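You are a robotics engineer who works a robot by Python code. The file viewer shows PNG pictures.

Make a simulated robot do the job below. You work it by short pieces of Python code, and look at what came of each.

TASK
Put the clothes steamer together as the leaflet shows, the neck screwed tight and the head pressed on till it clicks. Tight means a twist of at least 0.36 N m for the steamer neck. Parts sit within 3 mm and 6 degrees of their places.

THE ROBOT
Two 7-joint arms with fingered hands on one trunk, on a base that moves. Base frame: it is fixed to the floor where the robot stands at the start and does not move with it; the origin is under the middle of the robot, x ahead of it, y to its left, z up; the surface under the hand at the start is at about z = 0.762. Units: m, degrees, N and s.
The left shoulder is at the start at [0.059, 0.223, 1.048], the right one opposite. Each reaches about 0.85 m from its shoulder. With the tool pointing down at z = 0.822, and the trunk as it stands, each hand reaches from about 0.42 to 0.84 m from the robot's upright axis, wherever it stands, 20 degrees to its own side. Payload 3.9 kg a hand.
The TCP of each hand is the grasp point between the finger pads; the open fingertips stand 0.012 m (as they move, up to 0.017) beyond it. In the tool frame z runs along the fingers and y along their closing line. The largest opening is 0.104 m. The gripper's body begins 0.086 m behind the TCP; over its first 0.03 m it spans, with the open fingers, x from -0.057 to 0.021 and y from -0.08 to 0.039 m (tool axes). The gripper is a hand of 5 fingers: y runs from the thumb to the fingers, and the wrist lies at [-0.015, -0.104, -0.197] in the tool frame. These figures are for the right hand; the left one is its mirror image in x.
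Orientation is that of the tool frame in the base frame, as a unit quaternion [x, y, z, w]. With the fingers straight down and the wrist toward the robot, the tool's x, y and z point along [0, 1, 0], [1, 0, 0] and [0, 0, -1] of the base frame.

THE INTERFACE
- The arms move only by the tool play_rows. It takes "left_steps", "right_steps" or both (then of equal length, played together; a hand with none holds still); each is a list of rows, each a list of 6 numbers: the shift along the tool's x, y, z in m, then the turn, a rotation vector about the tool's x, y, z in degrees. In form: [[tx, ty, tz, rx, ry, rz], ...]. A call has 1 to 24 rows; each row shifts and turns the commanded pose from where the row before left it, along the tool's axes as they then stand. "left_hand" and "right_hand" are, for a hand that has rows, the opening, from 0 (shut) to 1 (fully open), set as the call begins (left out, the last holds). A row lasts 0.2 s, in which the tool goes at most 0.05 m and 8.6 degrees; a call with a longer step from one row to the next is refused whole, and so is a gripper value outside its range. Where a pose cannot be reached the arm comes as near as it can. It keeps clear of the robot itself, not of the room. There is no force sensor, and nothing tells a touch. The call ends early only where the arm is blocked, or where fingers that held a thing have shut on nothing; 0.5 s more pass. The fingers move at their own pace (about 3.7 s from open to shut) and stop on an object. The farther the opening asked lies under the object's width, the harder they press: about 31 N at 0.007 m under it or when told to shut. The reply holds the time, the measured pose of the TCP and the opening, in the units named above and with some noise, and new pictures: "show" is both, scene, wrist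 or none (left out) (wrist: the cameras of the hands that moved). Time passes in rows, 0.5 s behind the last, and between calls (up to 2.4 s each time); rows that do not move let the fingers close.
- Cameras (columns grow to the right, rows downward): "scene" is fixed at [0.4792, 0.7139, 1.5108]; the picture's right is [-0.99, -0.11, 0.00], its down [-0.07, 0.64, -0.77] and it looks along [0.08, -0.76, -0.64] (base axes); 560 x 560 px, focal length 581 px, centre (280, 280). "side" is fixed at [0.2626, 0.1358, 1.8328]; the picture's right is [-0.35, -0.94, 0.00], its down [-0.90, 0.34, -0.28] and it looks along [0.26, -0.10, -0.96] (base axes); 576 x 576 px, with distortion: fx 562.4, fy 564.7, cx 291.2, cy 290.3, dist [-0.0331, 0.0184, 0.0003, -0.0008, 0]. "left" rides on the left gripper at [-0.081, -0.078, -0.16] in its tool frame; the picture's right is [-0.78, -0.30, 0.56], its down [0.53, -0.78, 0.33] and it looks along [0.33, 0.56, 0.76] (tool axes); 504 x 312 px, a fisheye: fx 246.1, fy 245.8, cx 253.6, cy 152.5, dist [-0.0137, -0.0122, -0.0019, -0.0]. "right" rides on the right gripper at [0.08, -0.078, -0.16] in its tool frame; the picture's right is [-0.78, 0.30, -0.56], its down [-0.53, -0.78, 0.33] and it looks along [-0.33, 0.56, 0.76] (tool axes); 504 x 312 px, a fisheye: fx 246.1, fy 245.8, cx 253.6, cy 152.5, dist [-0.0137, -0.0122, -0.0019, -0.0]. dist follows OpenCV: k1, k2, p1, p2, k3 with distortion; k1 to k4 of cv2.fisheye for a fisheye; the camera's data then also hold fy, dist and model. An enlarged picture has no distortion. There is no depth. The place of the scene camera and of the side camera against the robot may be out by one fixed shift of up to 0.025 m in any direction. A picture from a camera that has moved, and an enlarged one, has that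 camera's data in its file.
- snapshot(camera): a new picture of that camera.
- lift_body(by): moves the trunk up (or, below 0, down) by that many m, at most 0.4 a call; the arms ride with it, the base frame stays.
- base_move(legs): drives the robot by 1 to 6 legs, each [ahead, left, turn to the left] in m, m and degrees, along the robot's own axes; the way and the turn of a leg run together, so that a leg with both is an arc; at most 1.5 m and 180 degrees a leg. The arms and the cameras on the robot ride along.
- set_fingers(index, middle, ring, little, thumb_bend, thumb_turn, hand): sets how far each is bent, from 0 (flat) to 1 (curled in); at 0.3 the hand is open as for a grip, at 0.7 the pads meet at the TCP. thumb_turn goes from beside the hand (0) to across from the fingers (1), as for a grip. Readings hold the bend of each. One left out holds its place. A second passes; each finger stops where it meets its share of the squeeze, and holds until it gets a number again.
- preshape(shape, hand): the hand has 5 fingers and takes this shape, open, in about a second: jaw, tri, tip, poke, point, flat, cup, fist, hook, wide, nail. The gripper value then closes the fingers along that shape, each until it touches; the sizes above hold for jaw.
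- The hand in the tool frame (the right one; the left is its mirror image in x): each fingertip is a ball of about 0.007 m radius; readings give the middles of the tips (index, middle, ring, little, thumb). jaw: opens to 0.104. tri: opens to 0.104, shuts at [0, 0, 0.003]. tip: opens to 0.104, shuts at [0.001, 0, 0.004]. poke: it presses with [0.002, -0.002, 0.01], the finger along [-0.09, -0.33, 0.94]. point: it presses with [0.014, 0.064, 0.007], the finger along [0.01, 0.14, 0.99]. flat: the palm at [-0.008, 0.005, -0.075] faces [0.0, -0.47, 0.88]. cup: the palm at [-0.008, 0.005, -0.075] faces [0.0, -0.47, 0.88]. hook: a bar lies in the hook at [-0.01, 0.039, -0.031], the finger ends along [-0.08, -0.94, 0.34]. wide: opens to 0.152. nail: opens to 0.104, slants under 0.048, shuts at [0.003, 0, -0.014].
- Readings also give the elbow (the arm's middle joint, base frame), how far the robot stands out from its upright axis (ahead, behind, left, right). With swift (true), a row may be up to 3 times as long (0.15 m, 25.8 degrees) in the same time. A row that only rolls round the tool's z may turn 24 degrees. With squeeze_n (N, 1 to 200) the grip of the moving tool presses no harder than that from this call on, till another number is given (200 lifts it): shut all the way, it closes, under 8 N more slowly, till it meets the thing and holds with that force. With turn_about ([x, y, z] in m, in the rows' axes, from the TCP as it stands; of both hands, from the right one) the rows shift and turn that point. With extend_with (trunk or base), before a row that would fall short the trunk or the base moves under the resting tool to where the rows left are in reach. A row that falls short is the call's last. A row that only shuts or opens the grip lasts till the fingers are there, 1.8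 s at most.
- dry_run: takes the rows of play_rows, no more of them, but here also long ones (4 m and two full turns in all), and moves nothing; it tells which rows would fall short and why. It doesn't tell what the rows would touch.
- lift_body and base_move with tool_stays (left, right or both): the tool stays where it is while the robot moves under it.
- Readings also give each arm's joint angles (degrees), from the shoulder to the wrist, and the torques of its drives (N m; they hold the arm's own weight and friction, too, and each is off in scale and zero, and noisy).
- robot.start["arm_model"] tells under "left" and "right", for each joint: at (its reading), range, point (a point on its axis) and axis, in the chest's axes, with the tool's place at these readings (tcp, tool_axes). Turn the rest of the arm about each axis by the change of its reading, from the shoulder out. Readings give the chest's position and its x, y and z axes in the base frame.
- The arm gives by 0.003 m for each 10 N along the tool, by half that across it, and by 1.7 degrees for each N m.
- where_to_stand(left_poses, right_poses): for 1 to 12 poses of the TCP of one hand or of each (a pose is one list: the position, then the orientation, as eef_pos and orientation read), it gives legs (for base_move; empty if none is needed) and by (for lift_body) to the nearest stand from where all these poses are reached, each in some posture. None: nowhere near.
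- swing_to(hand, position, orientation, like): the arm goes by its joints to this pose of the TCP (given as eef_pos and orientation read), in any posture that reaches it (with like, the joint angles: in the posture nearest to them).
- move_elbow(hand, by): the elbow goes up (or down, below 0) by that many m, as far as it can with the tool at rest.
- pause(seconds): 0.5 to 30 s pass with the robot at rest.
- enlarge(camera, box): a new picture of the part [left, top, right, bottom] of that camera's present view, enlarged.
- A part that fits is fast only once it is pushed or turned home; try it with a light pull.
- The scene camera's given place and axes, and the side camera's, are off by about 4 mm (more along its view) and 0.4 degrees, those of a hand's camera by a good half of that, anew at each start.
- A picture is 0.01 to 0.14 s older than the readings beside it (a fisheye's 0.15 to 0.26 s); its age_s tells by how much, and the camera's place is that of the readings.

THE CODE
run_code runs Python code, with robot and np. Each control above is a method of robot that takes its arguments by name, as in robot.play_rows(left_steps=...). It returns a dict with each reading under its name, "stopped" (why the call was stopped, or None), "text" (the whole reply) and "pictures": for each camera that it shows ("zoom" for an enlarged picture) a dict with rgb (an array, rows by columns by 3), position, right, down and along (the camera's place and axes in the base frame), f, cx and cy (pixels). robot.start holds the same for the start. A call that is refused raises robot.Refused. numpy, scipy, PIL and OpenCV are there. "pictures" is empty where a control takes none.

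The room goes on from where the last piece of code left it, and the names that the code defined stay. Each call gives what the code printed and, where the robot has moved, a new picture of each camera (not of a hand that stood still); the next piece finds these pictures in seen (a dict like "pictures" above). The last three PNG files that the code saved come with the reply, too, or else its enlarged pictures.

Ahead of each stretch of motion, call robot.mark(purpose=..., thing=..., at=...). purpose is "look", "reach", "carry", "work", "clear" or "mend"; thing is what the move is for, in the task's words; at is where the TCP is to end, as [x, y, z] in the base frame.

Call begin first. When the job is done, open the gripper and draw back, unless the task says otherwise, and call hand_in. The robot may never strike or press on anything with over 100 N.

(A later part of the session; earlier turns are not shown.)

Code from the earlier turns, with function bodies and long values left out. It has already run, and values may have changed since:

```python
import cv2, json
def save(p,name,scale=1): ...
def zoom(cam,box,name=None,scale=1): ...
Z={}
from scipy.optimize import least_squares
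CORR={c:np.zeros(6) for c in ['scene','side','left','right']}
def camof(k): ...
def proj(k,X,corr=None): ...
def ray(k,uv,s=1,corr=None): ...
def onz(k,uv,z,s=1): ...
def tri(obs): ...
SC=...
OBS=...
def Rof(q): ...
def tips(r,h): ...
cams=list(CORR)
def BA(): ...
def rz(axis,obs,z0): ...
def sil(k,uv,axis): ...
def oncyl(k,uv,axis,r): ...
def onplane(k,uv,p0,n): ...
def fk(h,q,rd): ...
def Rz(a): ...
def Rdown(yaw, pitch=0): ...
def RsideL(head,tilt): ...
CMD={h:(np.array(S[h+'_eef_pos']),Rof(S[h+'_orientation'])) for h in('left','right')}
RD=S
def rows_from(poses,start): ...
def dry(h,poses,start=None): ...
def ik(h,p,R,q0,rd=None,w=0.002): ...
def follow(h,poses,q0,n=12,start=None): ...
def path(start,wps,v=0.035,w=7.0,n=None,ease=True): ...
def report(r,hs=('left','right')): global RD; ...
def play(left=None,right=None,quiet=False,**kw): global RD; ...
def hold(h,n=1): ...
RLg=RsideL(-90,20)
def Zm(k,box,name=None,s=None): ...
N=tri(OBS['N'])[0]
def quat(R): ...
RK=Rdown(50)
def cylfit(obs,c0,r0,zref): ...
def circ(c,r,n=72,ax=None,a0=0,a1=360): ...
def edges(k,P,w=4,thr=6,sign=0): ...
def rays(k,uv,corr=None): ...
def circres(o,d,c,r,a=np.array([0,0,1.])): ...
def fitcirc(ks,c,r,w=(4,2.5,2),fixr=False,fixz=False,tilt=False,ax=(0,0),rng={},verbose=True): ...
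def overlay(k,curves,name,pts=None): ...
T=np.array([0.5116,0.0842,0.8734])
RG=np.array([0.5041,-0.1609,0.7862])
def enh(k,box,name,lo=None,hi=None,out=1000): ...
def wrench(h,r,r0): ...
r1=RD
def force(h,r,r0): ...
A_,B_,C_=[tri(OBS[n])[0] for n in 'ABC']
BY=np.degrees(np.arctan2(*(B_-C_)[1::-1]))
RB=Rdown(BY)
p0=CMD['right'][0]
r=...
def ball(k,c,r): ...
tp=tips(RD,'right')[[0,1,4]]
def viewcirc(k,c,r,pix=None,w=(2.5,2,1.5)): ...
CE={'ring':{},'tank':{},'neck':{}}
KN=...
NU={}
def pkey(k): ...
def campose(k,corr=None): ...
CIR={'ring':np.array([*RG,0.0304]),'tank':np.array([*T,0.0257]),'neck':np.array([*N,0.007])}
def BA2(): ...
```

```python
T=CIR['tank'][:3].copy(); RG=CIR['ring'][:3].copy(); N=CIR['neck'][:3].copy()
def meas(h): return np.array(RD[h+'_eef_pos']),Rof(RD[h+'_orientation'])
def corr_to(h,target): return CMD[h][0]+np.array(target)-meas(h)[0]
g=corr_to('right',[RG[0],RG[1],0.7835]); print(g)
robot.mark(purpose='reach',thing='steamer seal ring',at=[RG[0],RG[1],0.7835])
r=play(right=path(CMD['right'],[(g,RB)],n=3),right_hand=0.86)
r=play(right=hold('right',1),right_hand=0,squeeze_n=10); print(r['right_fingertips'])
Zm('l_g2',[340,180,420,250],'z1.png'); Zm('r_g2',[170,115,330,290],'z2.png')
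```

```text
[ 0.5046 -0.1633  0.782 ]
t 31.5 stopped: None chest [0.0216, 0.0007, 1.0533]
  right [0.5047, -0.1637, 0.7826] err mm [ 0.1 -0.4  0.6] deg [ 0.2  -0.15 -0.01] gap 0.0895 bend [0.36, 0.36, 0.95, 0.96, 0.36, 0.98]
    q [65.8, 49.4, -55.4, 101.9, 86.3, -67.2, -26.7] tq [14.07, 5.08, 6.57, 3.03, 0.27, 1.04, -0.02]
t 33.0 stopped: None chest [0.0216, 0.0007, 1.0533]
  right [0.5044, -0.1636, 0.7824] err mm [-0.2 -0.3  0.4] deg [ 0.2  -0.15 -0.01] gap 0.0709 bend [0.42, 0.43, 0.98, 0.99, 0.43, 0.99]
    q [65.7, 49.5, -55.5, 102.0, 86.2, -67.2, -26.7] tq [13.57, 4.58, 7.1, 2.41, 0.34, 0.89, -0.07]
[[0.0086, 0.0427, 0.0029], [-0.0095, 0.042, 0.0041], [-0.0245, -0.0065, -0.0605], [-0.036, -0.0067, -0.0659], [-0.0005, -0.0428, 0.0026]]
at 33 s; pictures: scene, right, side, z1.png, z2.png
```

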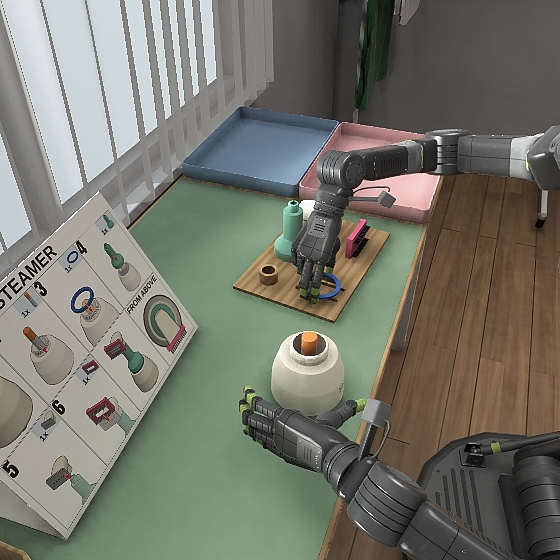

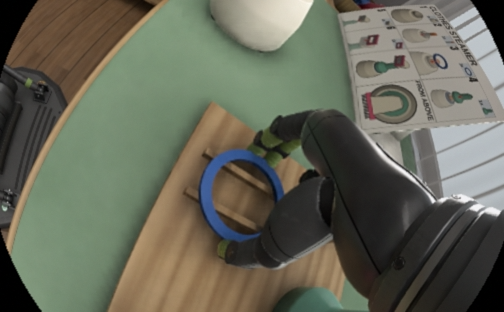

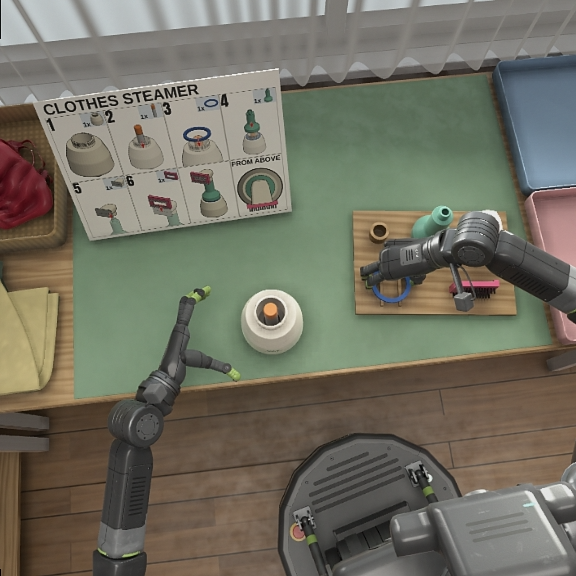

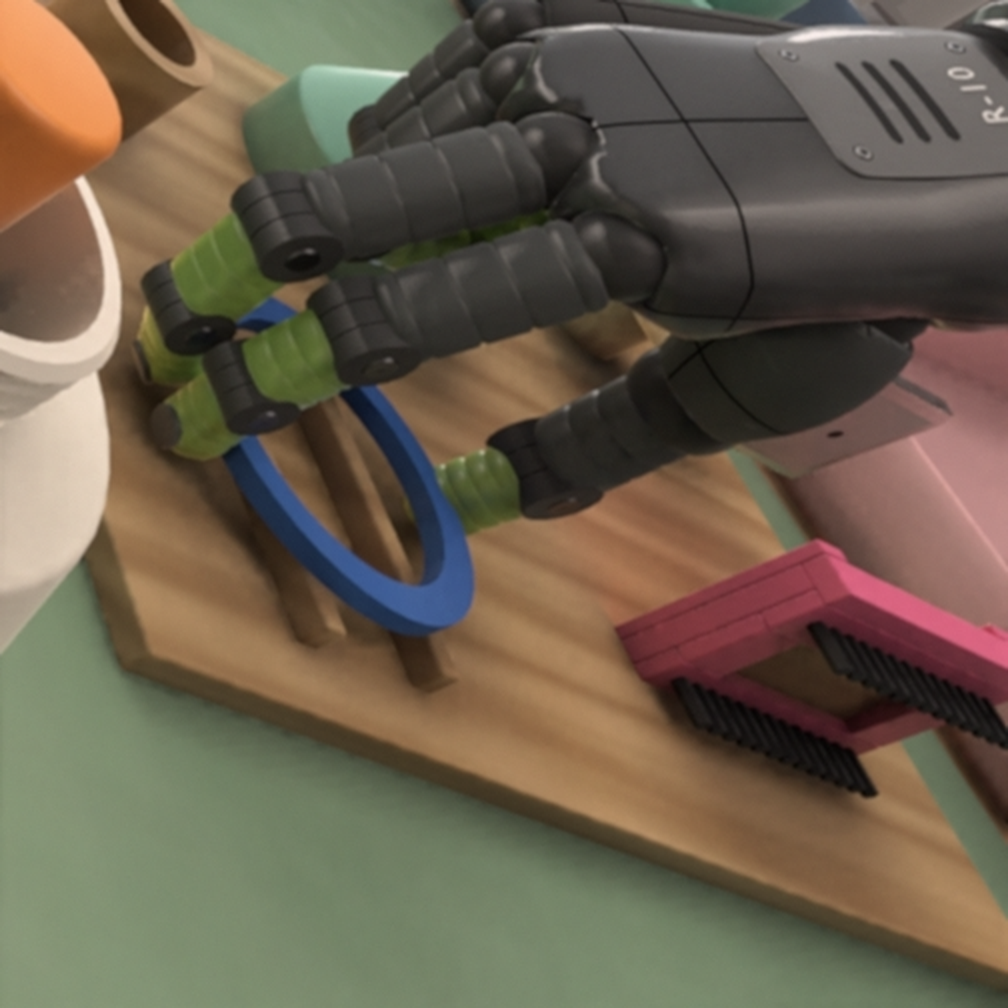

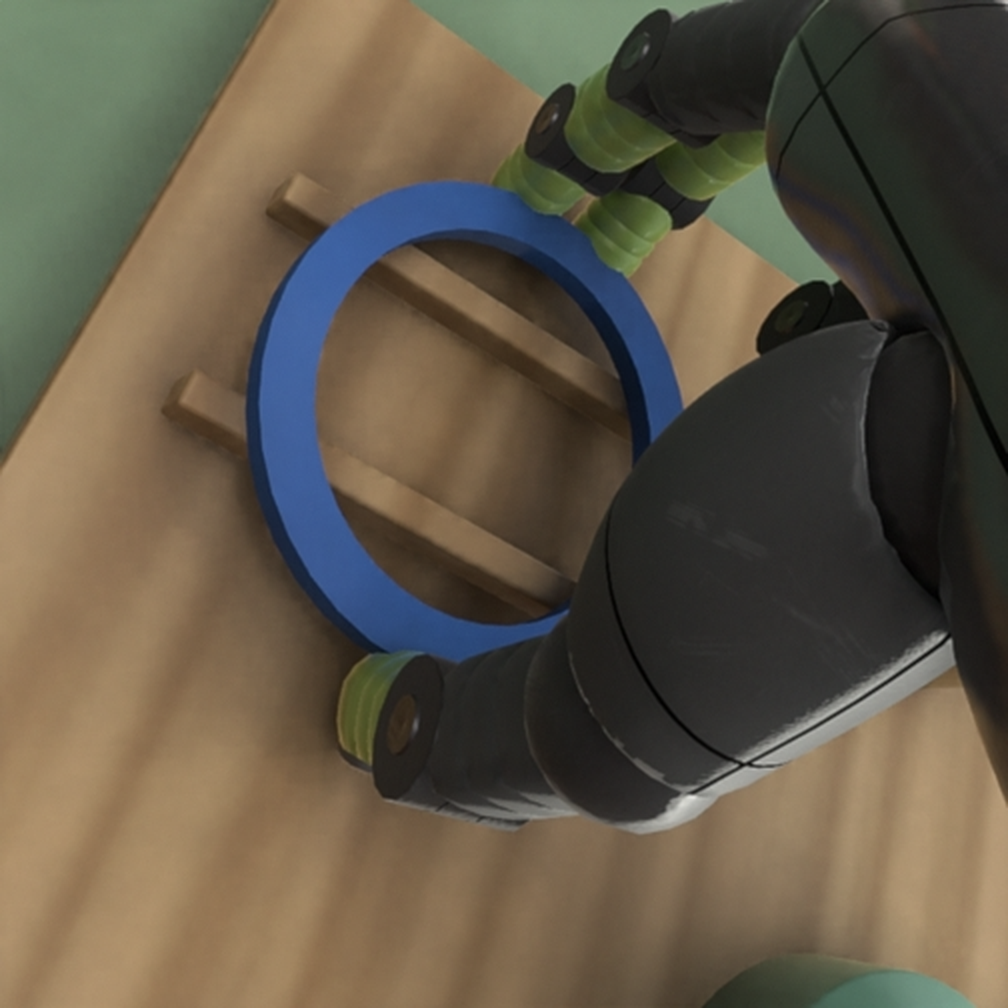

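```python
up=np.array([T[0],T[1],0.881])
robot.mark(purpose='carry',thing='steamer seal ring',at=[T[0],T[1],0.865])
ps=path(CMD['right'],[(g+[0,0,0.025],RB),(np.array([0.507,-0.09,0.88]),RB),(np.array([0.511,0.02,0.918]),RB),(up+[0,-0.004,0.028],RB),(up+[0,0,0.012],RB),(up,RB)],v=0.022)
r=play(right=ps); print(r['right_fingertips'])
Zm('r_g3',[170,115,330,290],'z1.png'); Zm('sc_g3',[262,300,358,396],'z2.png'); Zm('sd_g3',[224,262,320,358],'z3.png'); Zm('l_g3',[275,125,395,245])
```

```text
t 37.1 stopped: None chest [0.021, 0.0012, 1.0538]
  right [0.5103, 0.0841, 0.8827] err mm [-2.2 -1.4  1.7] deg [-0.11  0.02 -0.12] gap 0.0701 bend [0.42, 0.43, 1.0, 1.0, 0.43, 0.99]
    q [85.6, 13.3, -64.8, 89.9, 73.9, -74.1, 1.7] tq [17.36, 0.34, 6.63, 1.91, -0.01, 1.14, -0.09]
[[0.0086, 0.0427, 0.0029], [-0.0095, 0.042, 0.0041], [-0.0246, -0.0046, -0.0663], [-0.038, -0.0048, -0.0707], [-0.0005, -0.0428, 0.0026]]
at 37 s; pictures: scene, right, side, z1.png, z2.png, z3.png
```

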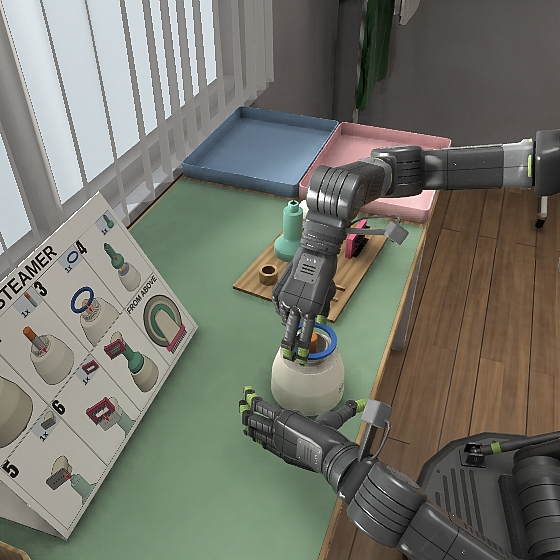

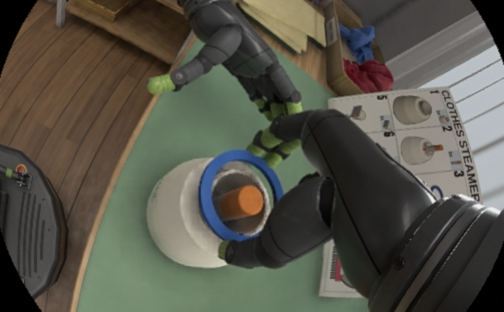

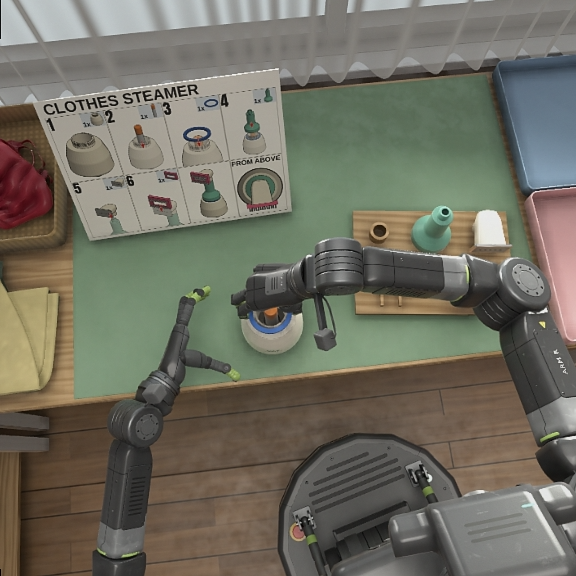

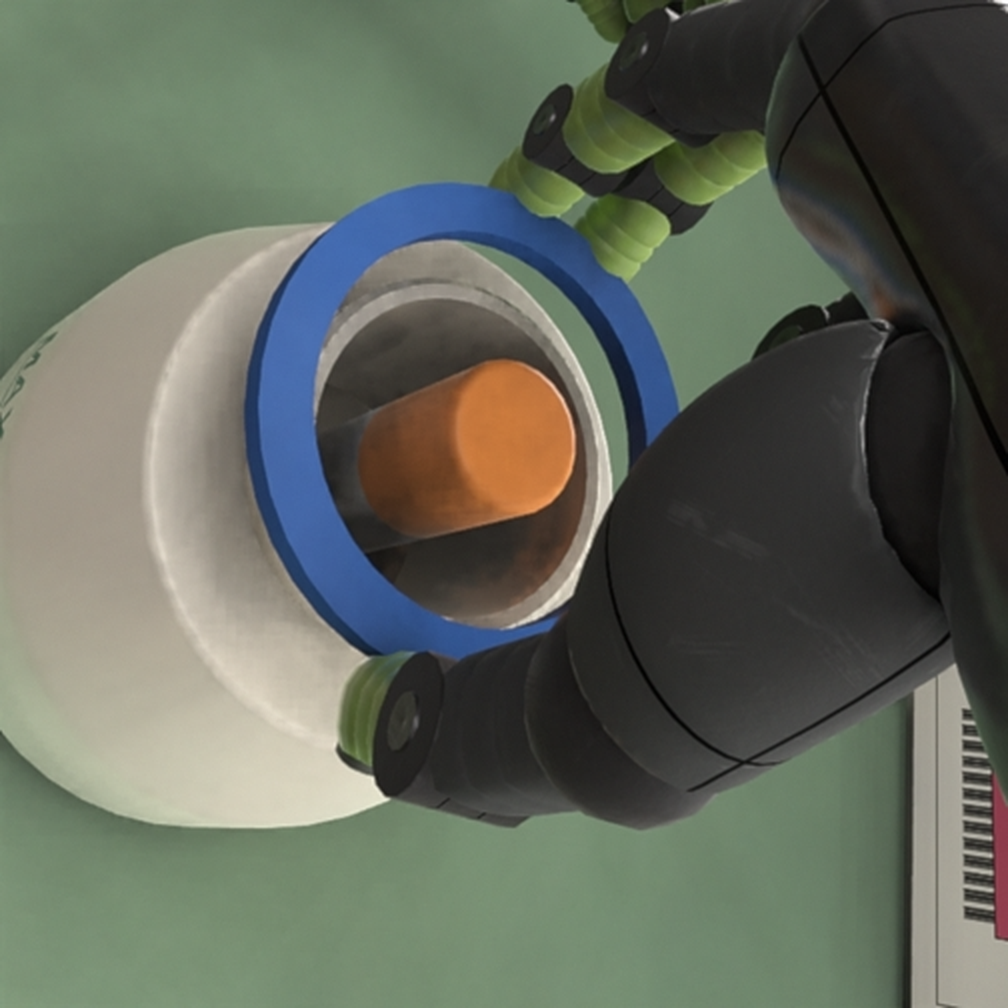

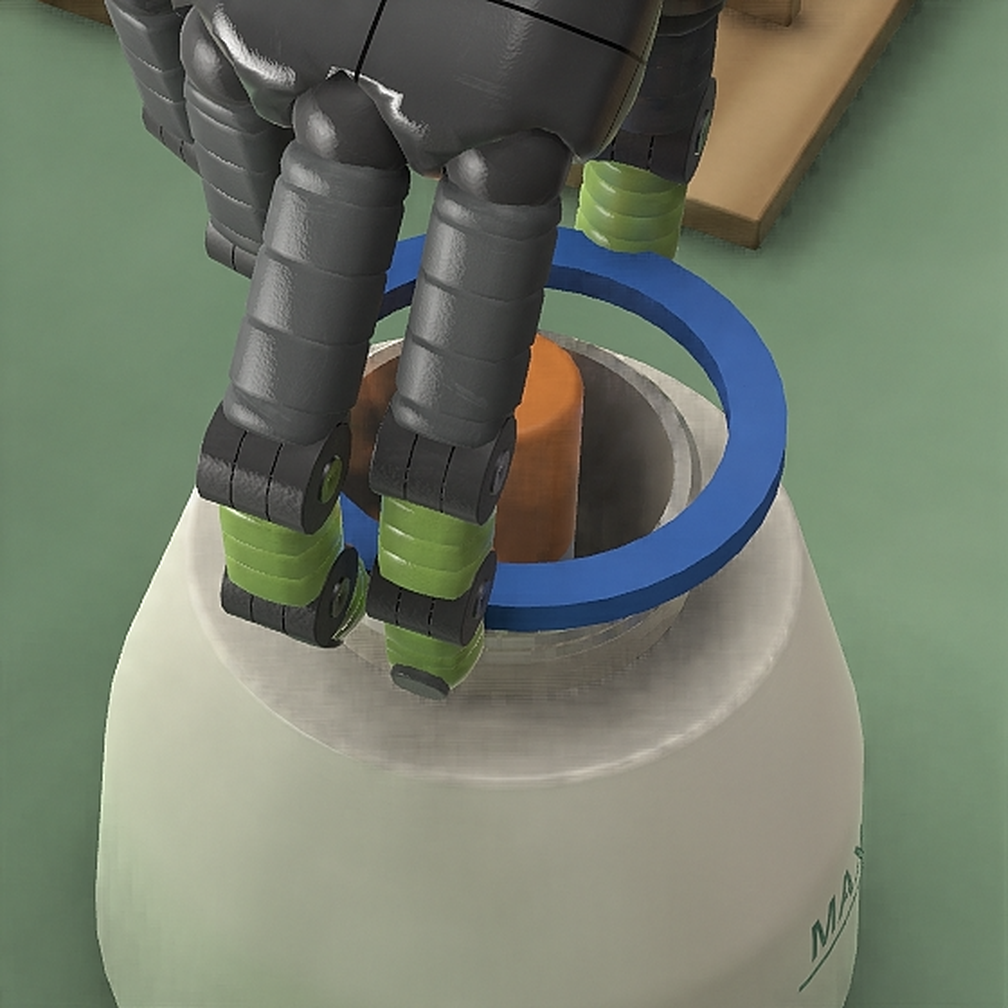

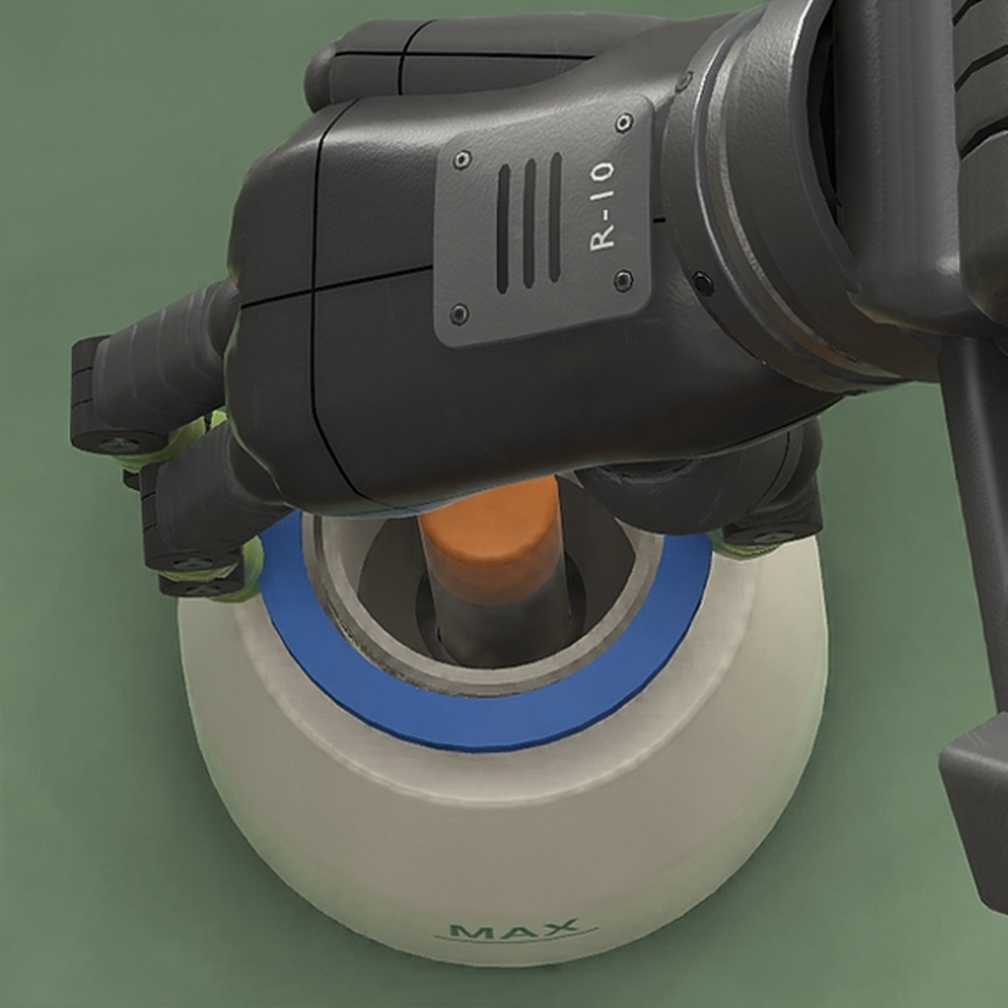

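```python
def initcirc(obs,c,r,tilt=True):
    RS=[rays(k,np.array(L)/SC[k]) for k,L in obs.items()]
    def res(x):
        a=np.array([x[3],x[4],1]); a/=np.linalg.norm(a)
        return np.concatenate([circres(o,d,x[:3],r,a)*1000 for o,d in RS]+[x[3:]*(1 if tilt else 1e4)])
    s=least_squares(res,[*c,0,0],x_scale=.001); return s.x
x=initcirc({'sc_g3':[(570,267),(680,322),(730,425),(660,525),(510,564)],'sd_g3':[(301,530),(360,650),(480,698),(610,648),(663,540)]},[T[0],T[1],0.884],0.0306); print(x)
xr,_=fitcirc(['sc_g3','sd_g3'],x[:3],0.0306,w=(2.5,2,1.5),tilt=True,ax=x[3:],rng={'sc_g3':(100,260),'sd_g3':(75,240)})
xr2,_=fitcirc(['sc_g3','sd_g3'],xr[:3],0.039,w=(2,1.5,1.5),tilt=True,ax=xr[4:],rng={'sc_g3':(100,260),'sd_g3':(75,240)})
xt,_=fitcirc(['sd_t','sc_tank'],T,0.0259); Tf=xt[:3]
fitcirc(['sd_t','sc_tank'],Tf+[0,0,-0.002],0.0298,w=(1.5,1.5));
fitcirc(['sd_t','sc_tank'],Tf+[0,0,-0.018],0.0458,w=(2.5,1.5));
print(rz(Tf,{'sc_tank':[(465,397)],'l_c':[(55,560),(120,690),(230,754)],'sd_t':[(490,714)]},0.85))
print('ring - tank',(xr[:3]-Tf)*1000)
```

```text
[ 0.5098  0.087   0.8835  0.008  -0.0007]
['sc_g3', 'sd_g3'] [509.69  87.15 883.76  30.65] [ 0.58 -0.07] med 0.03 169
['sc_g3', 'sd_g3'] [510.14  87.02 883.59  39.41] [ 0.72 -0.56] med 0.04 151
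['sd_t', 'sc_tank'] [512.46  85.48 870.67  25.94] [0. 0.] med 0.02 180
['sd_t', 'sc_tank'] [512.45  85.47 869.16  30.02] [0. 0.] med 0.04 167
['sd_t', 'sc_tank'] [512.62  85.37 851.91  46.12] [0. 0.] med 0.07 130
(array([0.0301, 0.854 ]), array([ 0.9, -1. ,  0.1,  0. , -0. ]))
ring - tank [-2.762   1.6738 13.0865]
at 37 s; pictures: none, as the robot has not moved
```

```python
def ringpos(pred):
    Zm('sc_g4',[262,300,358,396],'z1.png'); Zm('sd_g4',[224,262,320,358])
    x,_=fitcirc(['sc_g4','sd_g4'],pred,0.03065,w=(5,3,2,1.5),fixr=True,ax=xr[4:],rng={'sc_g4':(100,260),'sd_g4':(75,240)}); return x[:3]
d=np.array([*(Tf-xr[:3])[:2],-0.006]); p=CMD['right'][0]
r=play(right=[(p+d*[0.7,0.7,0.5],RB),(p+d,RB)]); r0=r
c=ringpos(xr[:3]+d); print('off',(c-Tf)*1000)
if np.linalg.norm((c-Tf)[:2])<0.0013:
    p=CMD['right'][0]+np.array([*(Tf-c)[:2]*0.8,0]); dz=0.8640-meas('right')[0][2]
    r=play(right=[(p+[0,0,dz*s],RB) for s in(0.12,0.3,0.55,0.8,1)]); print(force('right',r,r0))
    c=ringpos(np.array([Tf[0],Tf[1],c[2]+dz])); print('off',(c-Tf)*1000)
Zm('l_g4',[275,125,395,245],'z2.png')
```

```text
t 37.8 stopped: None chest [0.0211, 0.0013, 1.0537]
  right [0.5163, 0.0827, 0.8766] err mm [ 1.1 -1.1  1.6] deg [ 0.    0.   -0.12] gap 0.0701 bend [0.42, 0.43, 1.0, 1.0, 0.43, 0.99]
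    q [85.0, 13.4, -64.9, 89.1, 73.8, -73.4, 0.7] tq [17.13, 0.41, 7.07, 2.07, 0.03, 1.14, -0.05]
['sc_g4', 'sd_g4'] [513.59  85.91 878.01  30.65] [ 0.58 -0.07] med 0.05 166
off [1.1309 0.4339 7.3365]
t 39.6 stopped: None chest [0.0208, 0.0012, 1.0538]
  right [0.5158, 0.0824, 0.8648] err mm [ 1.5 -1.1  2.4] deg [ 0.25  0.07 -0.01] gap 0.0701 bend [0.42, 0.44, 1.0, 1.0, 0.43, 0.99]
    q [83.6, 13.9, -65.4, 89.7, 72.8, -72.4, 0.5] tq [15.83, 1.37, 5.94, 2.02, -0.11, 0.69, -0.05]
[-0.1 -1.  -2.5]
['sc_g4', 'sd_g4'] [513.12  84.87 865.53  30.65] [ 0.58 -0.07] med 0.11 130
off [ 0.6678 -0.6104 -5.149 ]
at 40 s; pictures: scene, right, side, z1.png, z2.png
```

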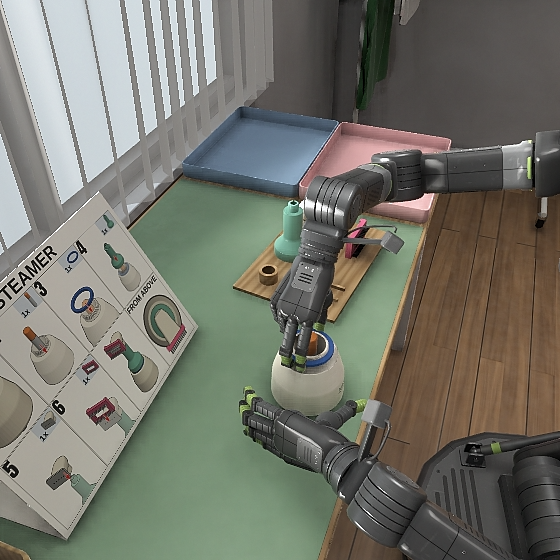

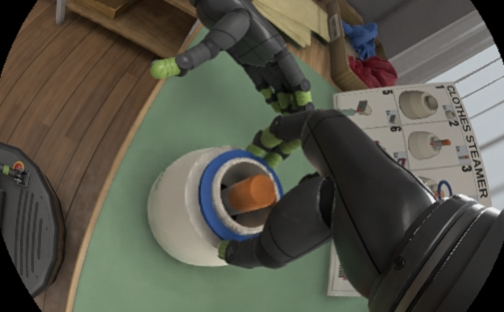

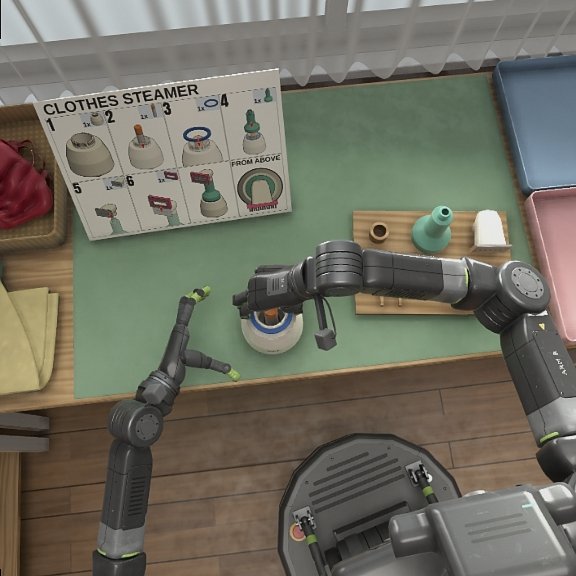

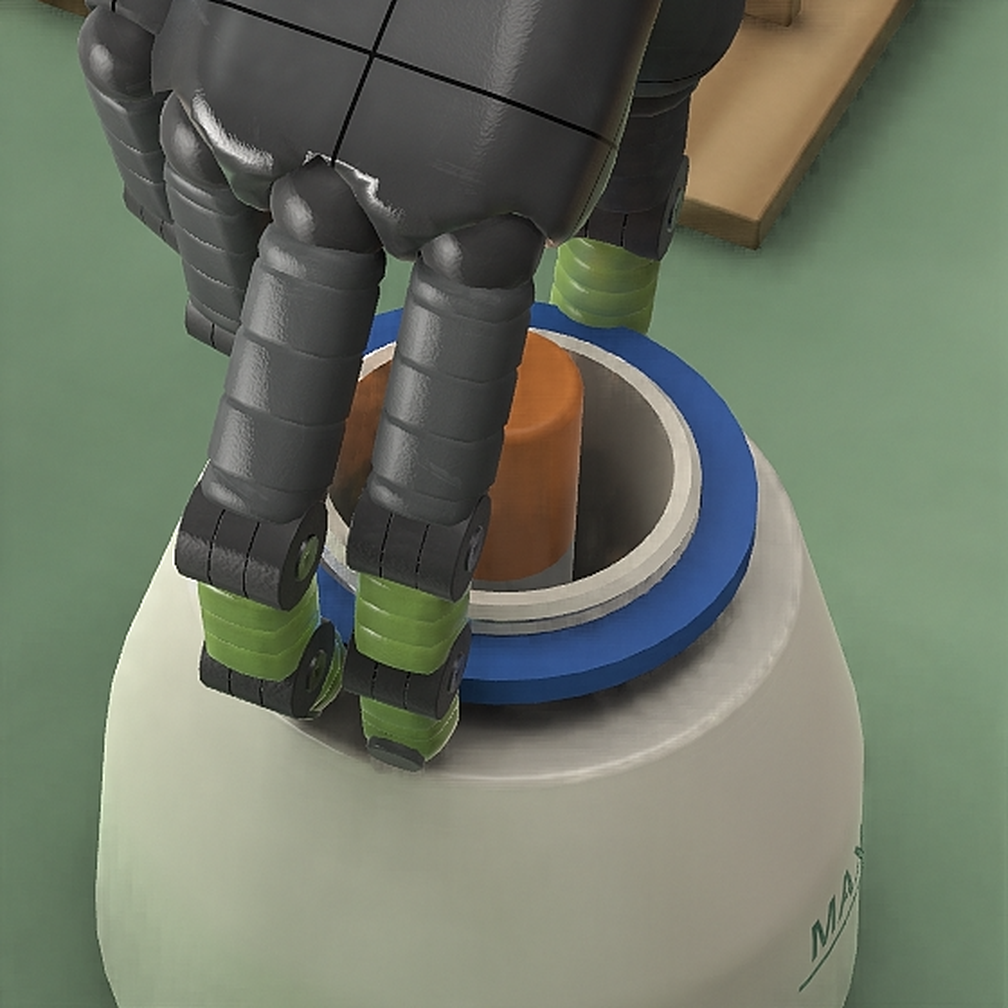

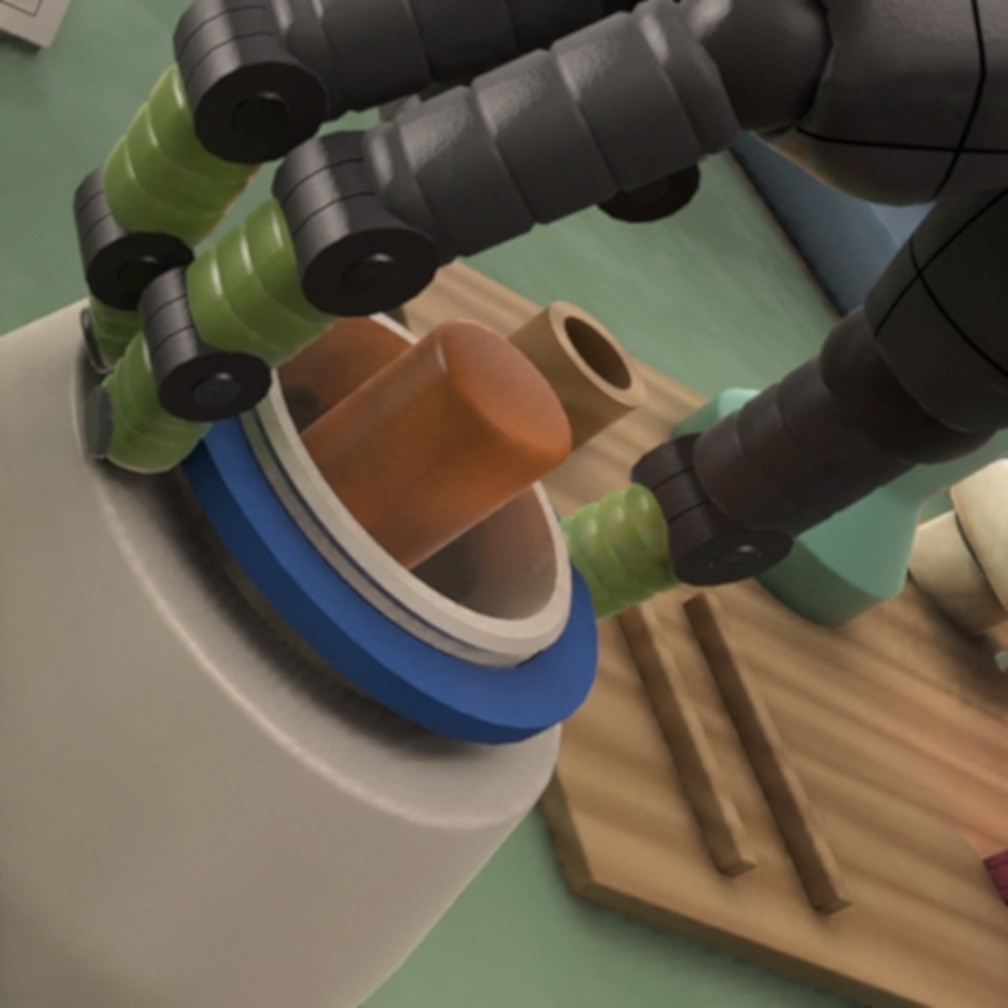

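```python
p0=CMD['right'][0]
robot.mark(purpose='clear',thing='steamer seal ring',at=(p0+[0,0,0.001]).tolist())
r=play(right=[(p0+[0,0,0.001],RB)],right_hand=0.85)
Zm('l_g5',[275,125,395,245],'z2.png'); Zm('sc_g5',[262,300,358,396],'z1.png')
```

```text
t 41.1 stopped: None chest [0.021, 0.0012, 1.0537]
  right [0.5157, 0.082, 0.8645] err mm [ 1.4 -1.5  1.1] deg [ 0.    0.   -0.12] gap 0.0882 bend [0.36, 0.36, 0.97, 0.97, 0.36, 0.98]
    q [83.7, 13.9, -65.5, 89.7, 72.8, -72.5, 0.5] tq [17.51, -0.18, 7.09, 2.1, 0.09, 0.99, -0.03]
at 41 s; pictures: scene, right, side, z2.png, z1.png
```

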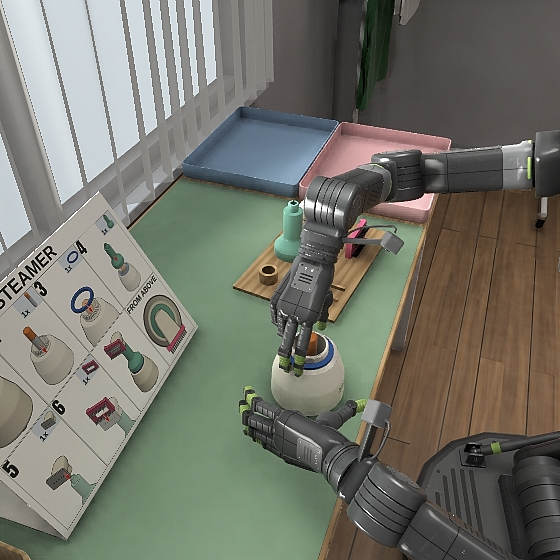

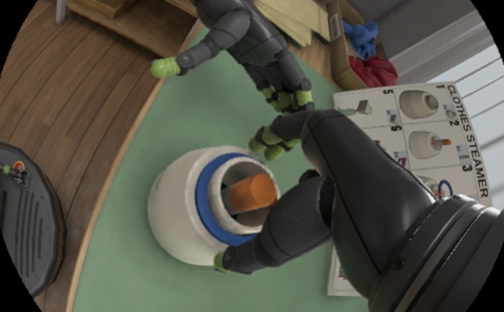

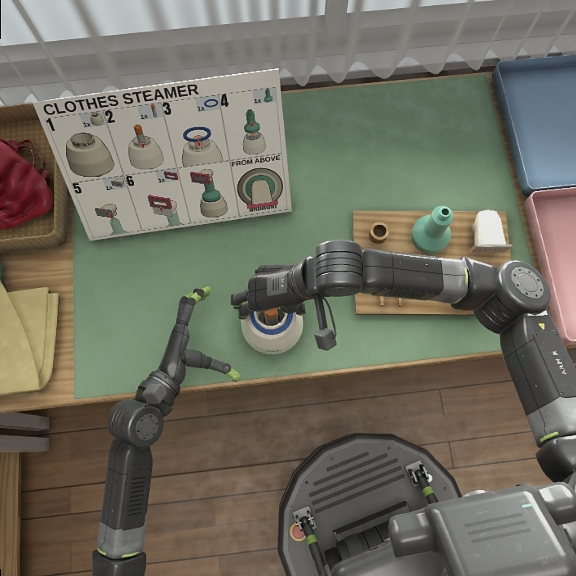

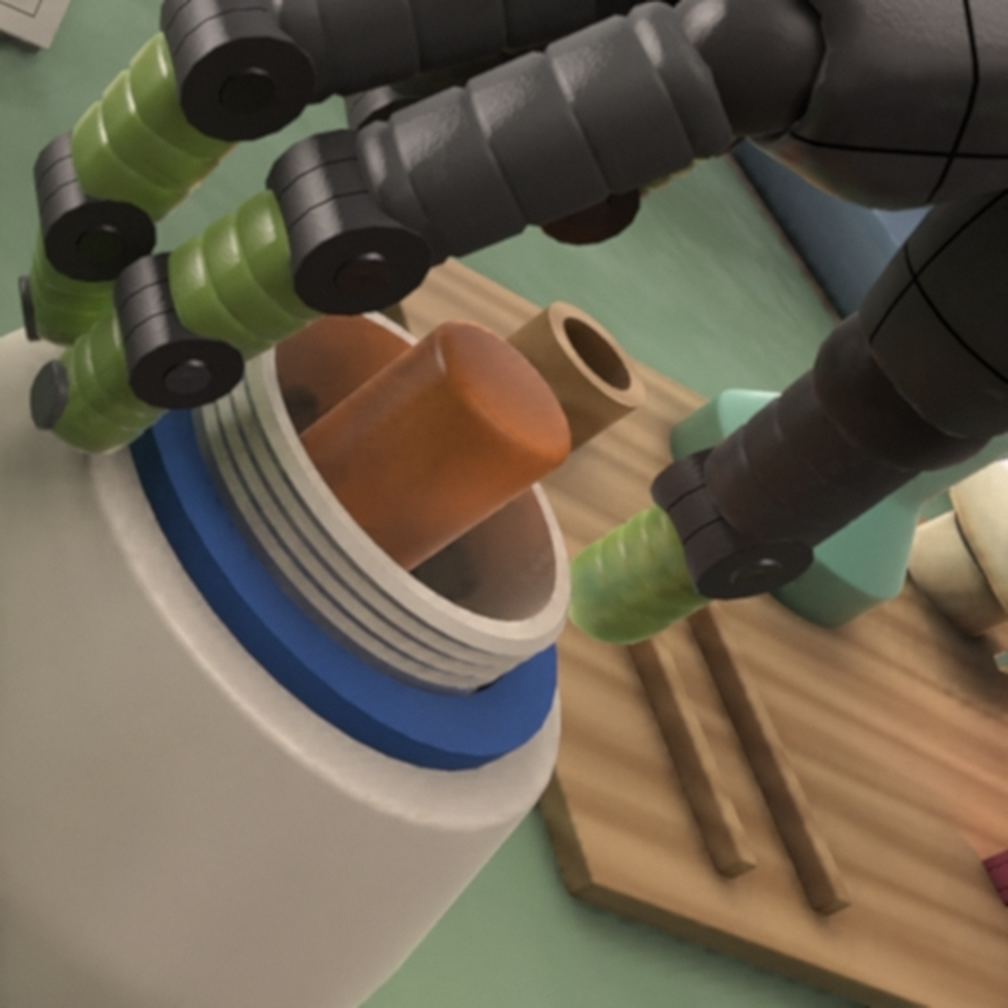

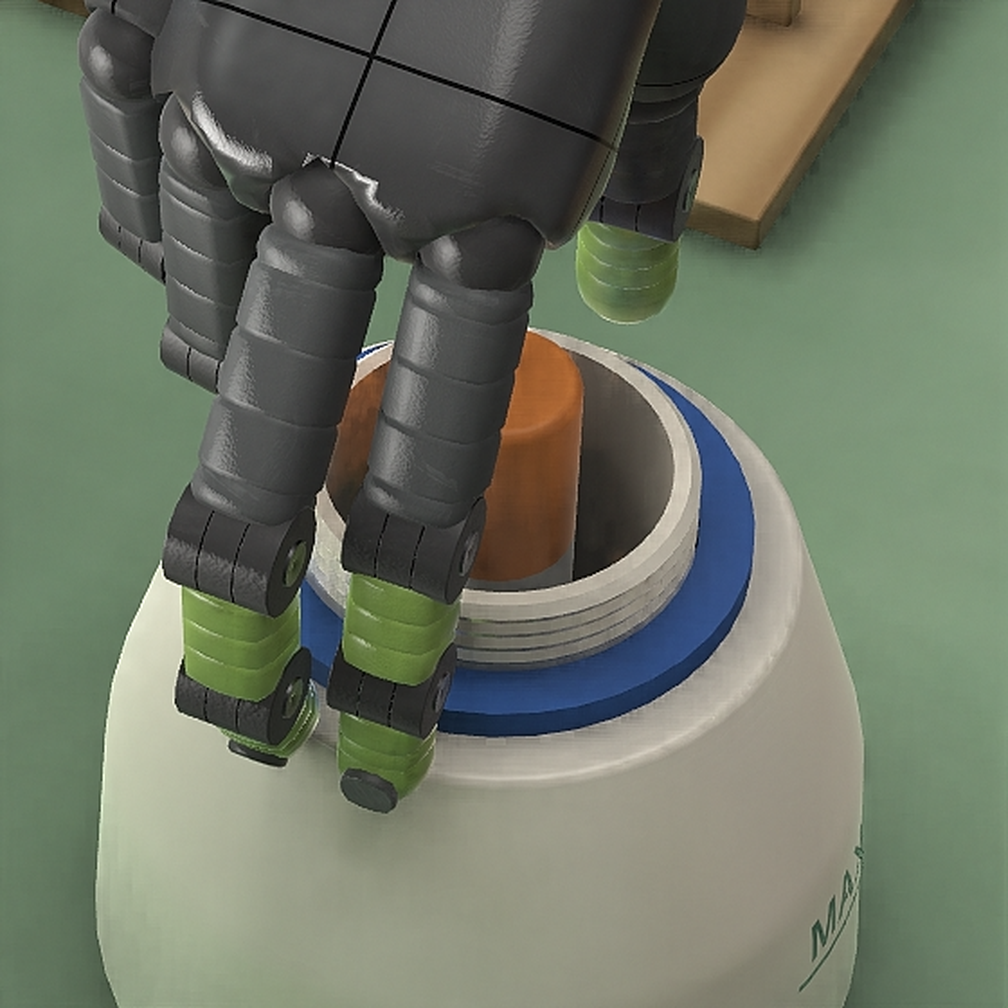

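```python
p0=CMD['right'][0]
preN=np.array([N[0],N[1],0.915])
pr=path(CMD['right'],[(p0+[0,0,0.035],RB),(p0+[0.004,-0.03,0.065],RB),(np.array([0.545,-0.13,0.955]),RB),(preN+[-0.003,0.015,0.022],RB),(preN,RB)],v=0.03)
pLg=np.array([Tf[0],Tf[1]-0.002,0.819])
n=len(pr); pl=hold('left',n-8)+path(CMD['left'],[(pLg,RLg)],n=8)
robot.mark(purpose='reach',thing='steamer neck',at=[N[0],N[1],0.861])
r=play(left=pl,right=pr)
Zm('sd_t5',[205,250,335,380],'z1.png'); Zm('sc_t5',[230,290,390,450],'z2.png'); Zm('r_n',[170,140,300,270],'z3.png')
fitcirc(['sd_t5','sc_t5'],Tf,0.0259); fitcirc(['sd_t5','sc_t5'],[Tf[0],Tf[1],0.859],0.0391,w=(2,1.5,1.5),tilt=True)
fitcirc(['r_n'],N,0.0068,fixz=True,w=(6,3,2));
```

```text
t 45.8 stopped: None chest [0.0207, 0.0001, 1.0545]
  left [0.5121, 0.0838, 0.8191] err mm [-0.4  0.3  0.1] deg [ 0.04  0.02 -0.11] gap 0.152 bend [0.14, 0.16, 0.13, 0.0, 0.0, 1.0]
    q [29.3, 42.8, -29.1, 110.6, 76.0, -32.6, 48.9] tq [10.8, 6.5, 5.24, 5.74, 0.21, 1.33, -0.31]
  right [0.5714, -0.2808, 0.9148] err mm [ 1.2 -0.9 -0.2] deg [ 0.13  0.09 -0.12] gap 0.0882 bend [0.36, 0.36, 0.95, 0.96, 0.36, 0.98]
    q [81.9, 48.8, -46.8, 77.5, 97.6, -89.1, -43.2] tq [15.83, 3.44, 6.71, 1.68, 0.56, 0.75, -0.11]
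['sd_t5', 'sc_t5'] [512.41  85.42 870.61  25.93] [0. 0.] med 0.03 173
['sd_t5', 'sc_t5'] [512.38  84.18 858.13  39.35] [0.47 0.15] med 0.15 158
['r_n'] [ 571.74 -280.27  893.31    6.92] [0. 0.] med 0.01 90
at 46 s; pictures: scene, right, left, side, z1.png, z2.png, z3.png
```

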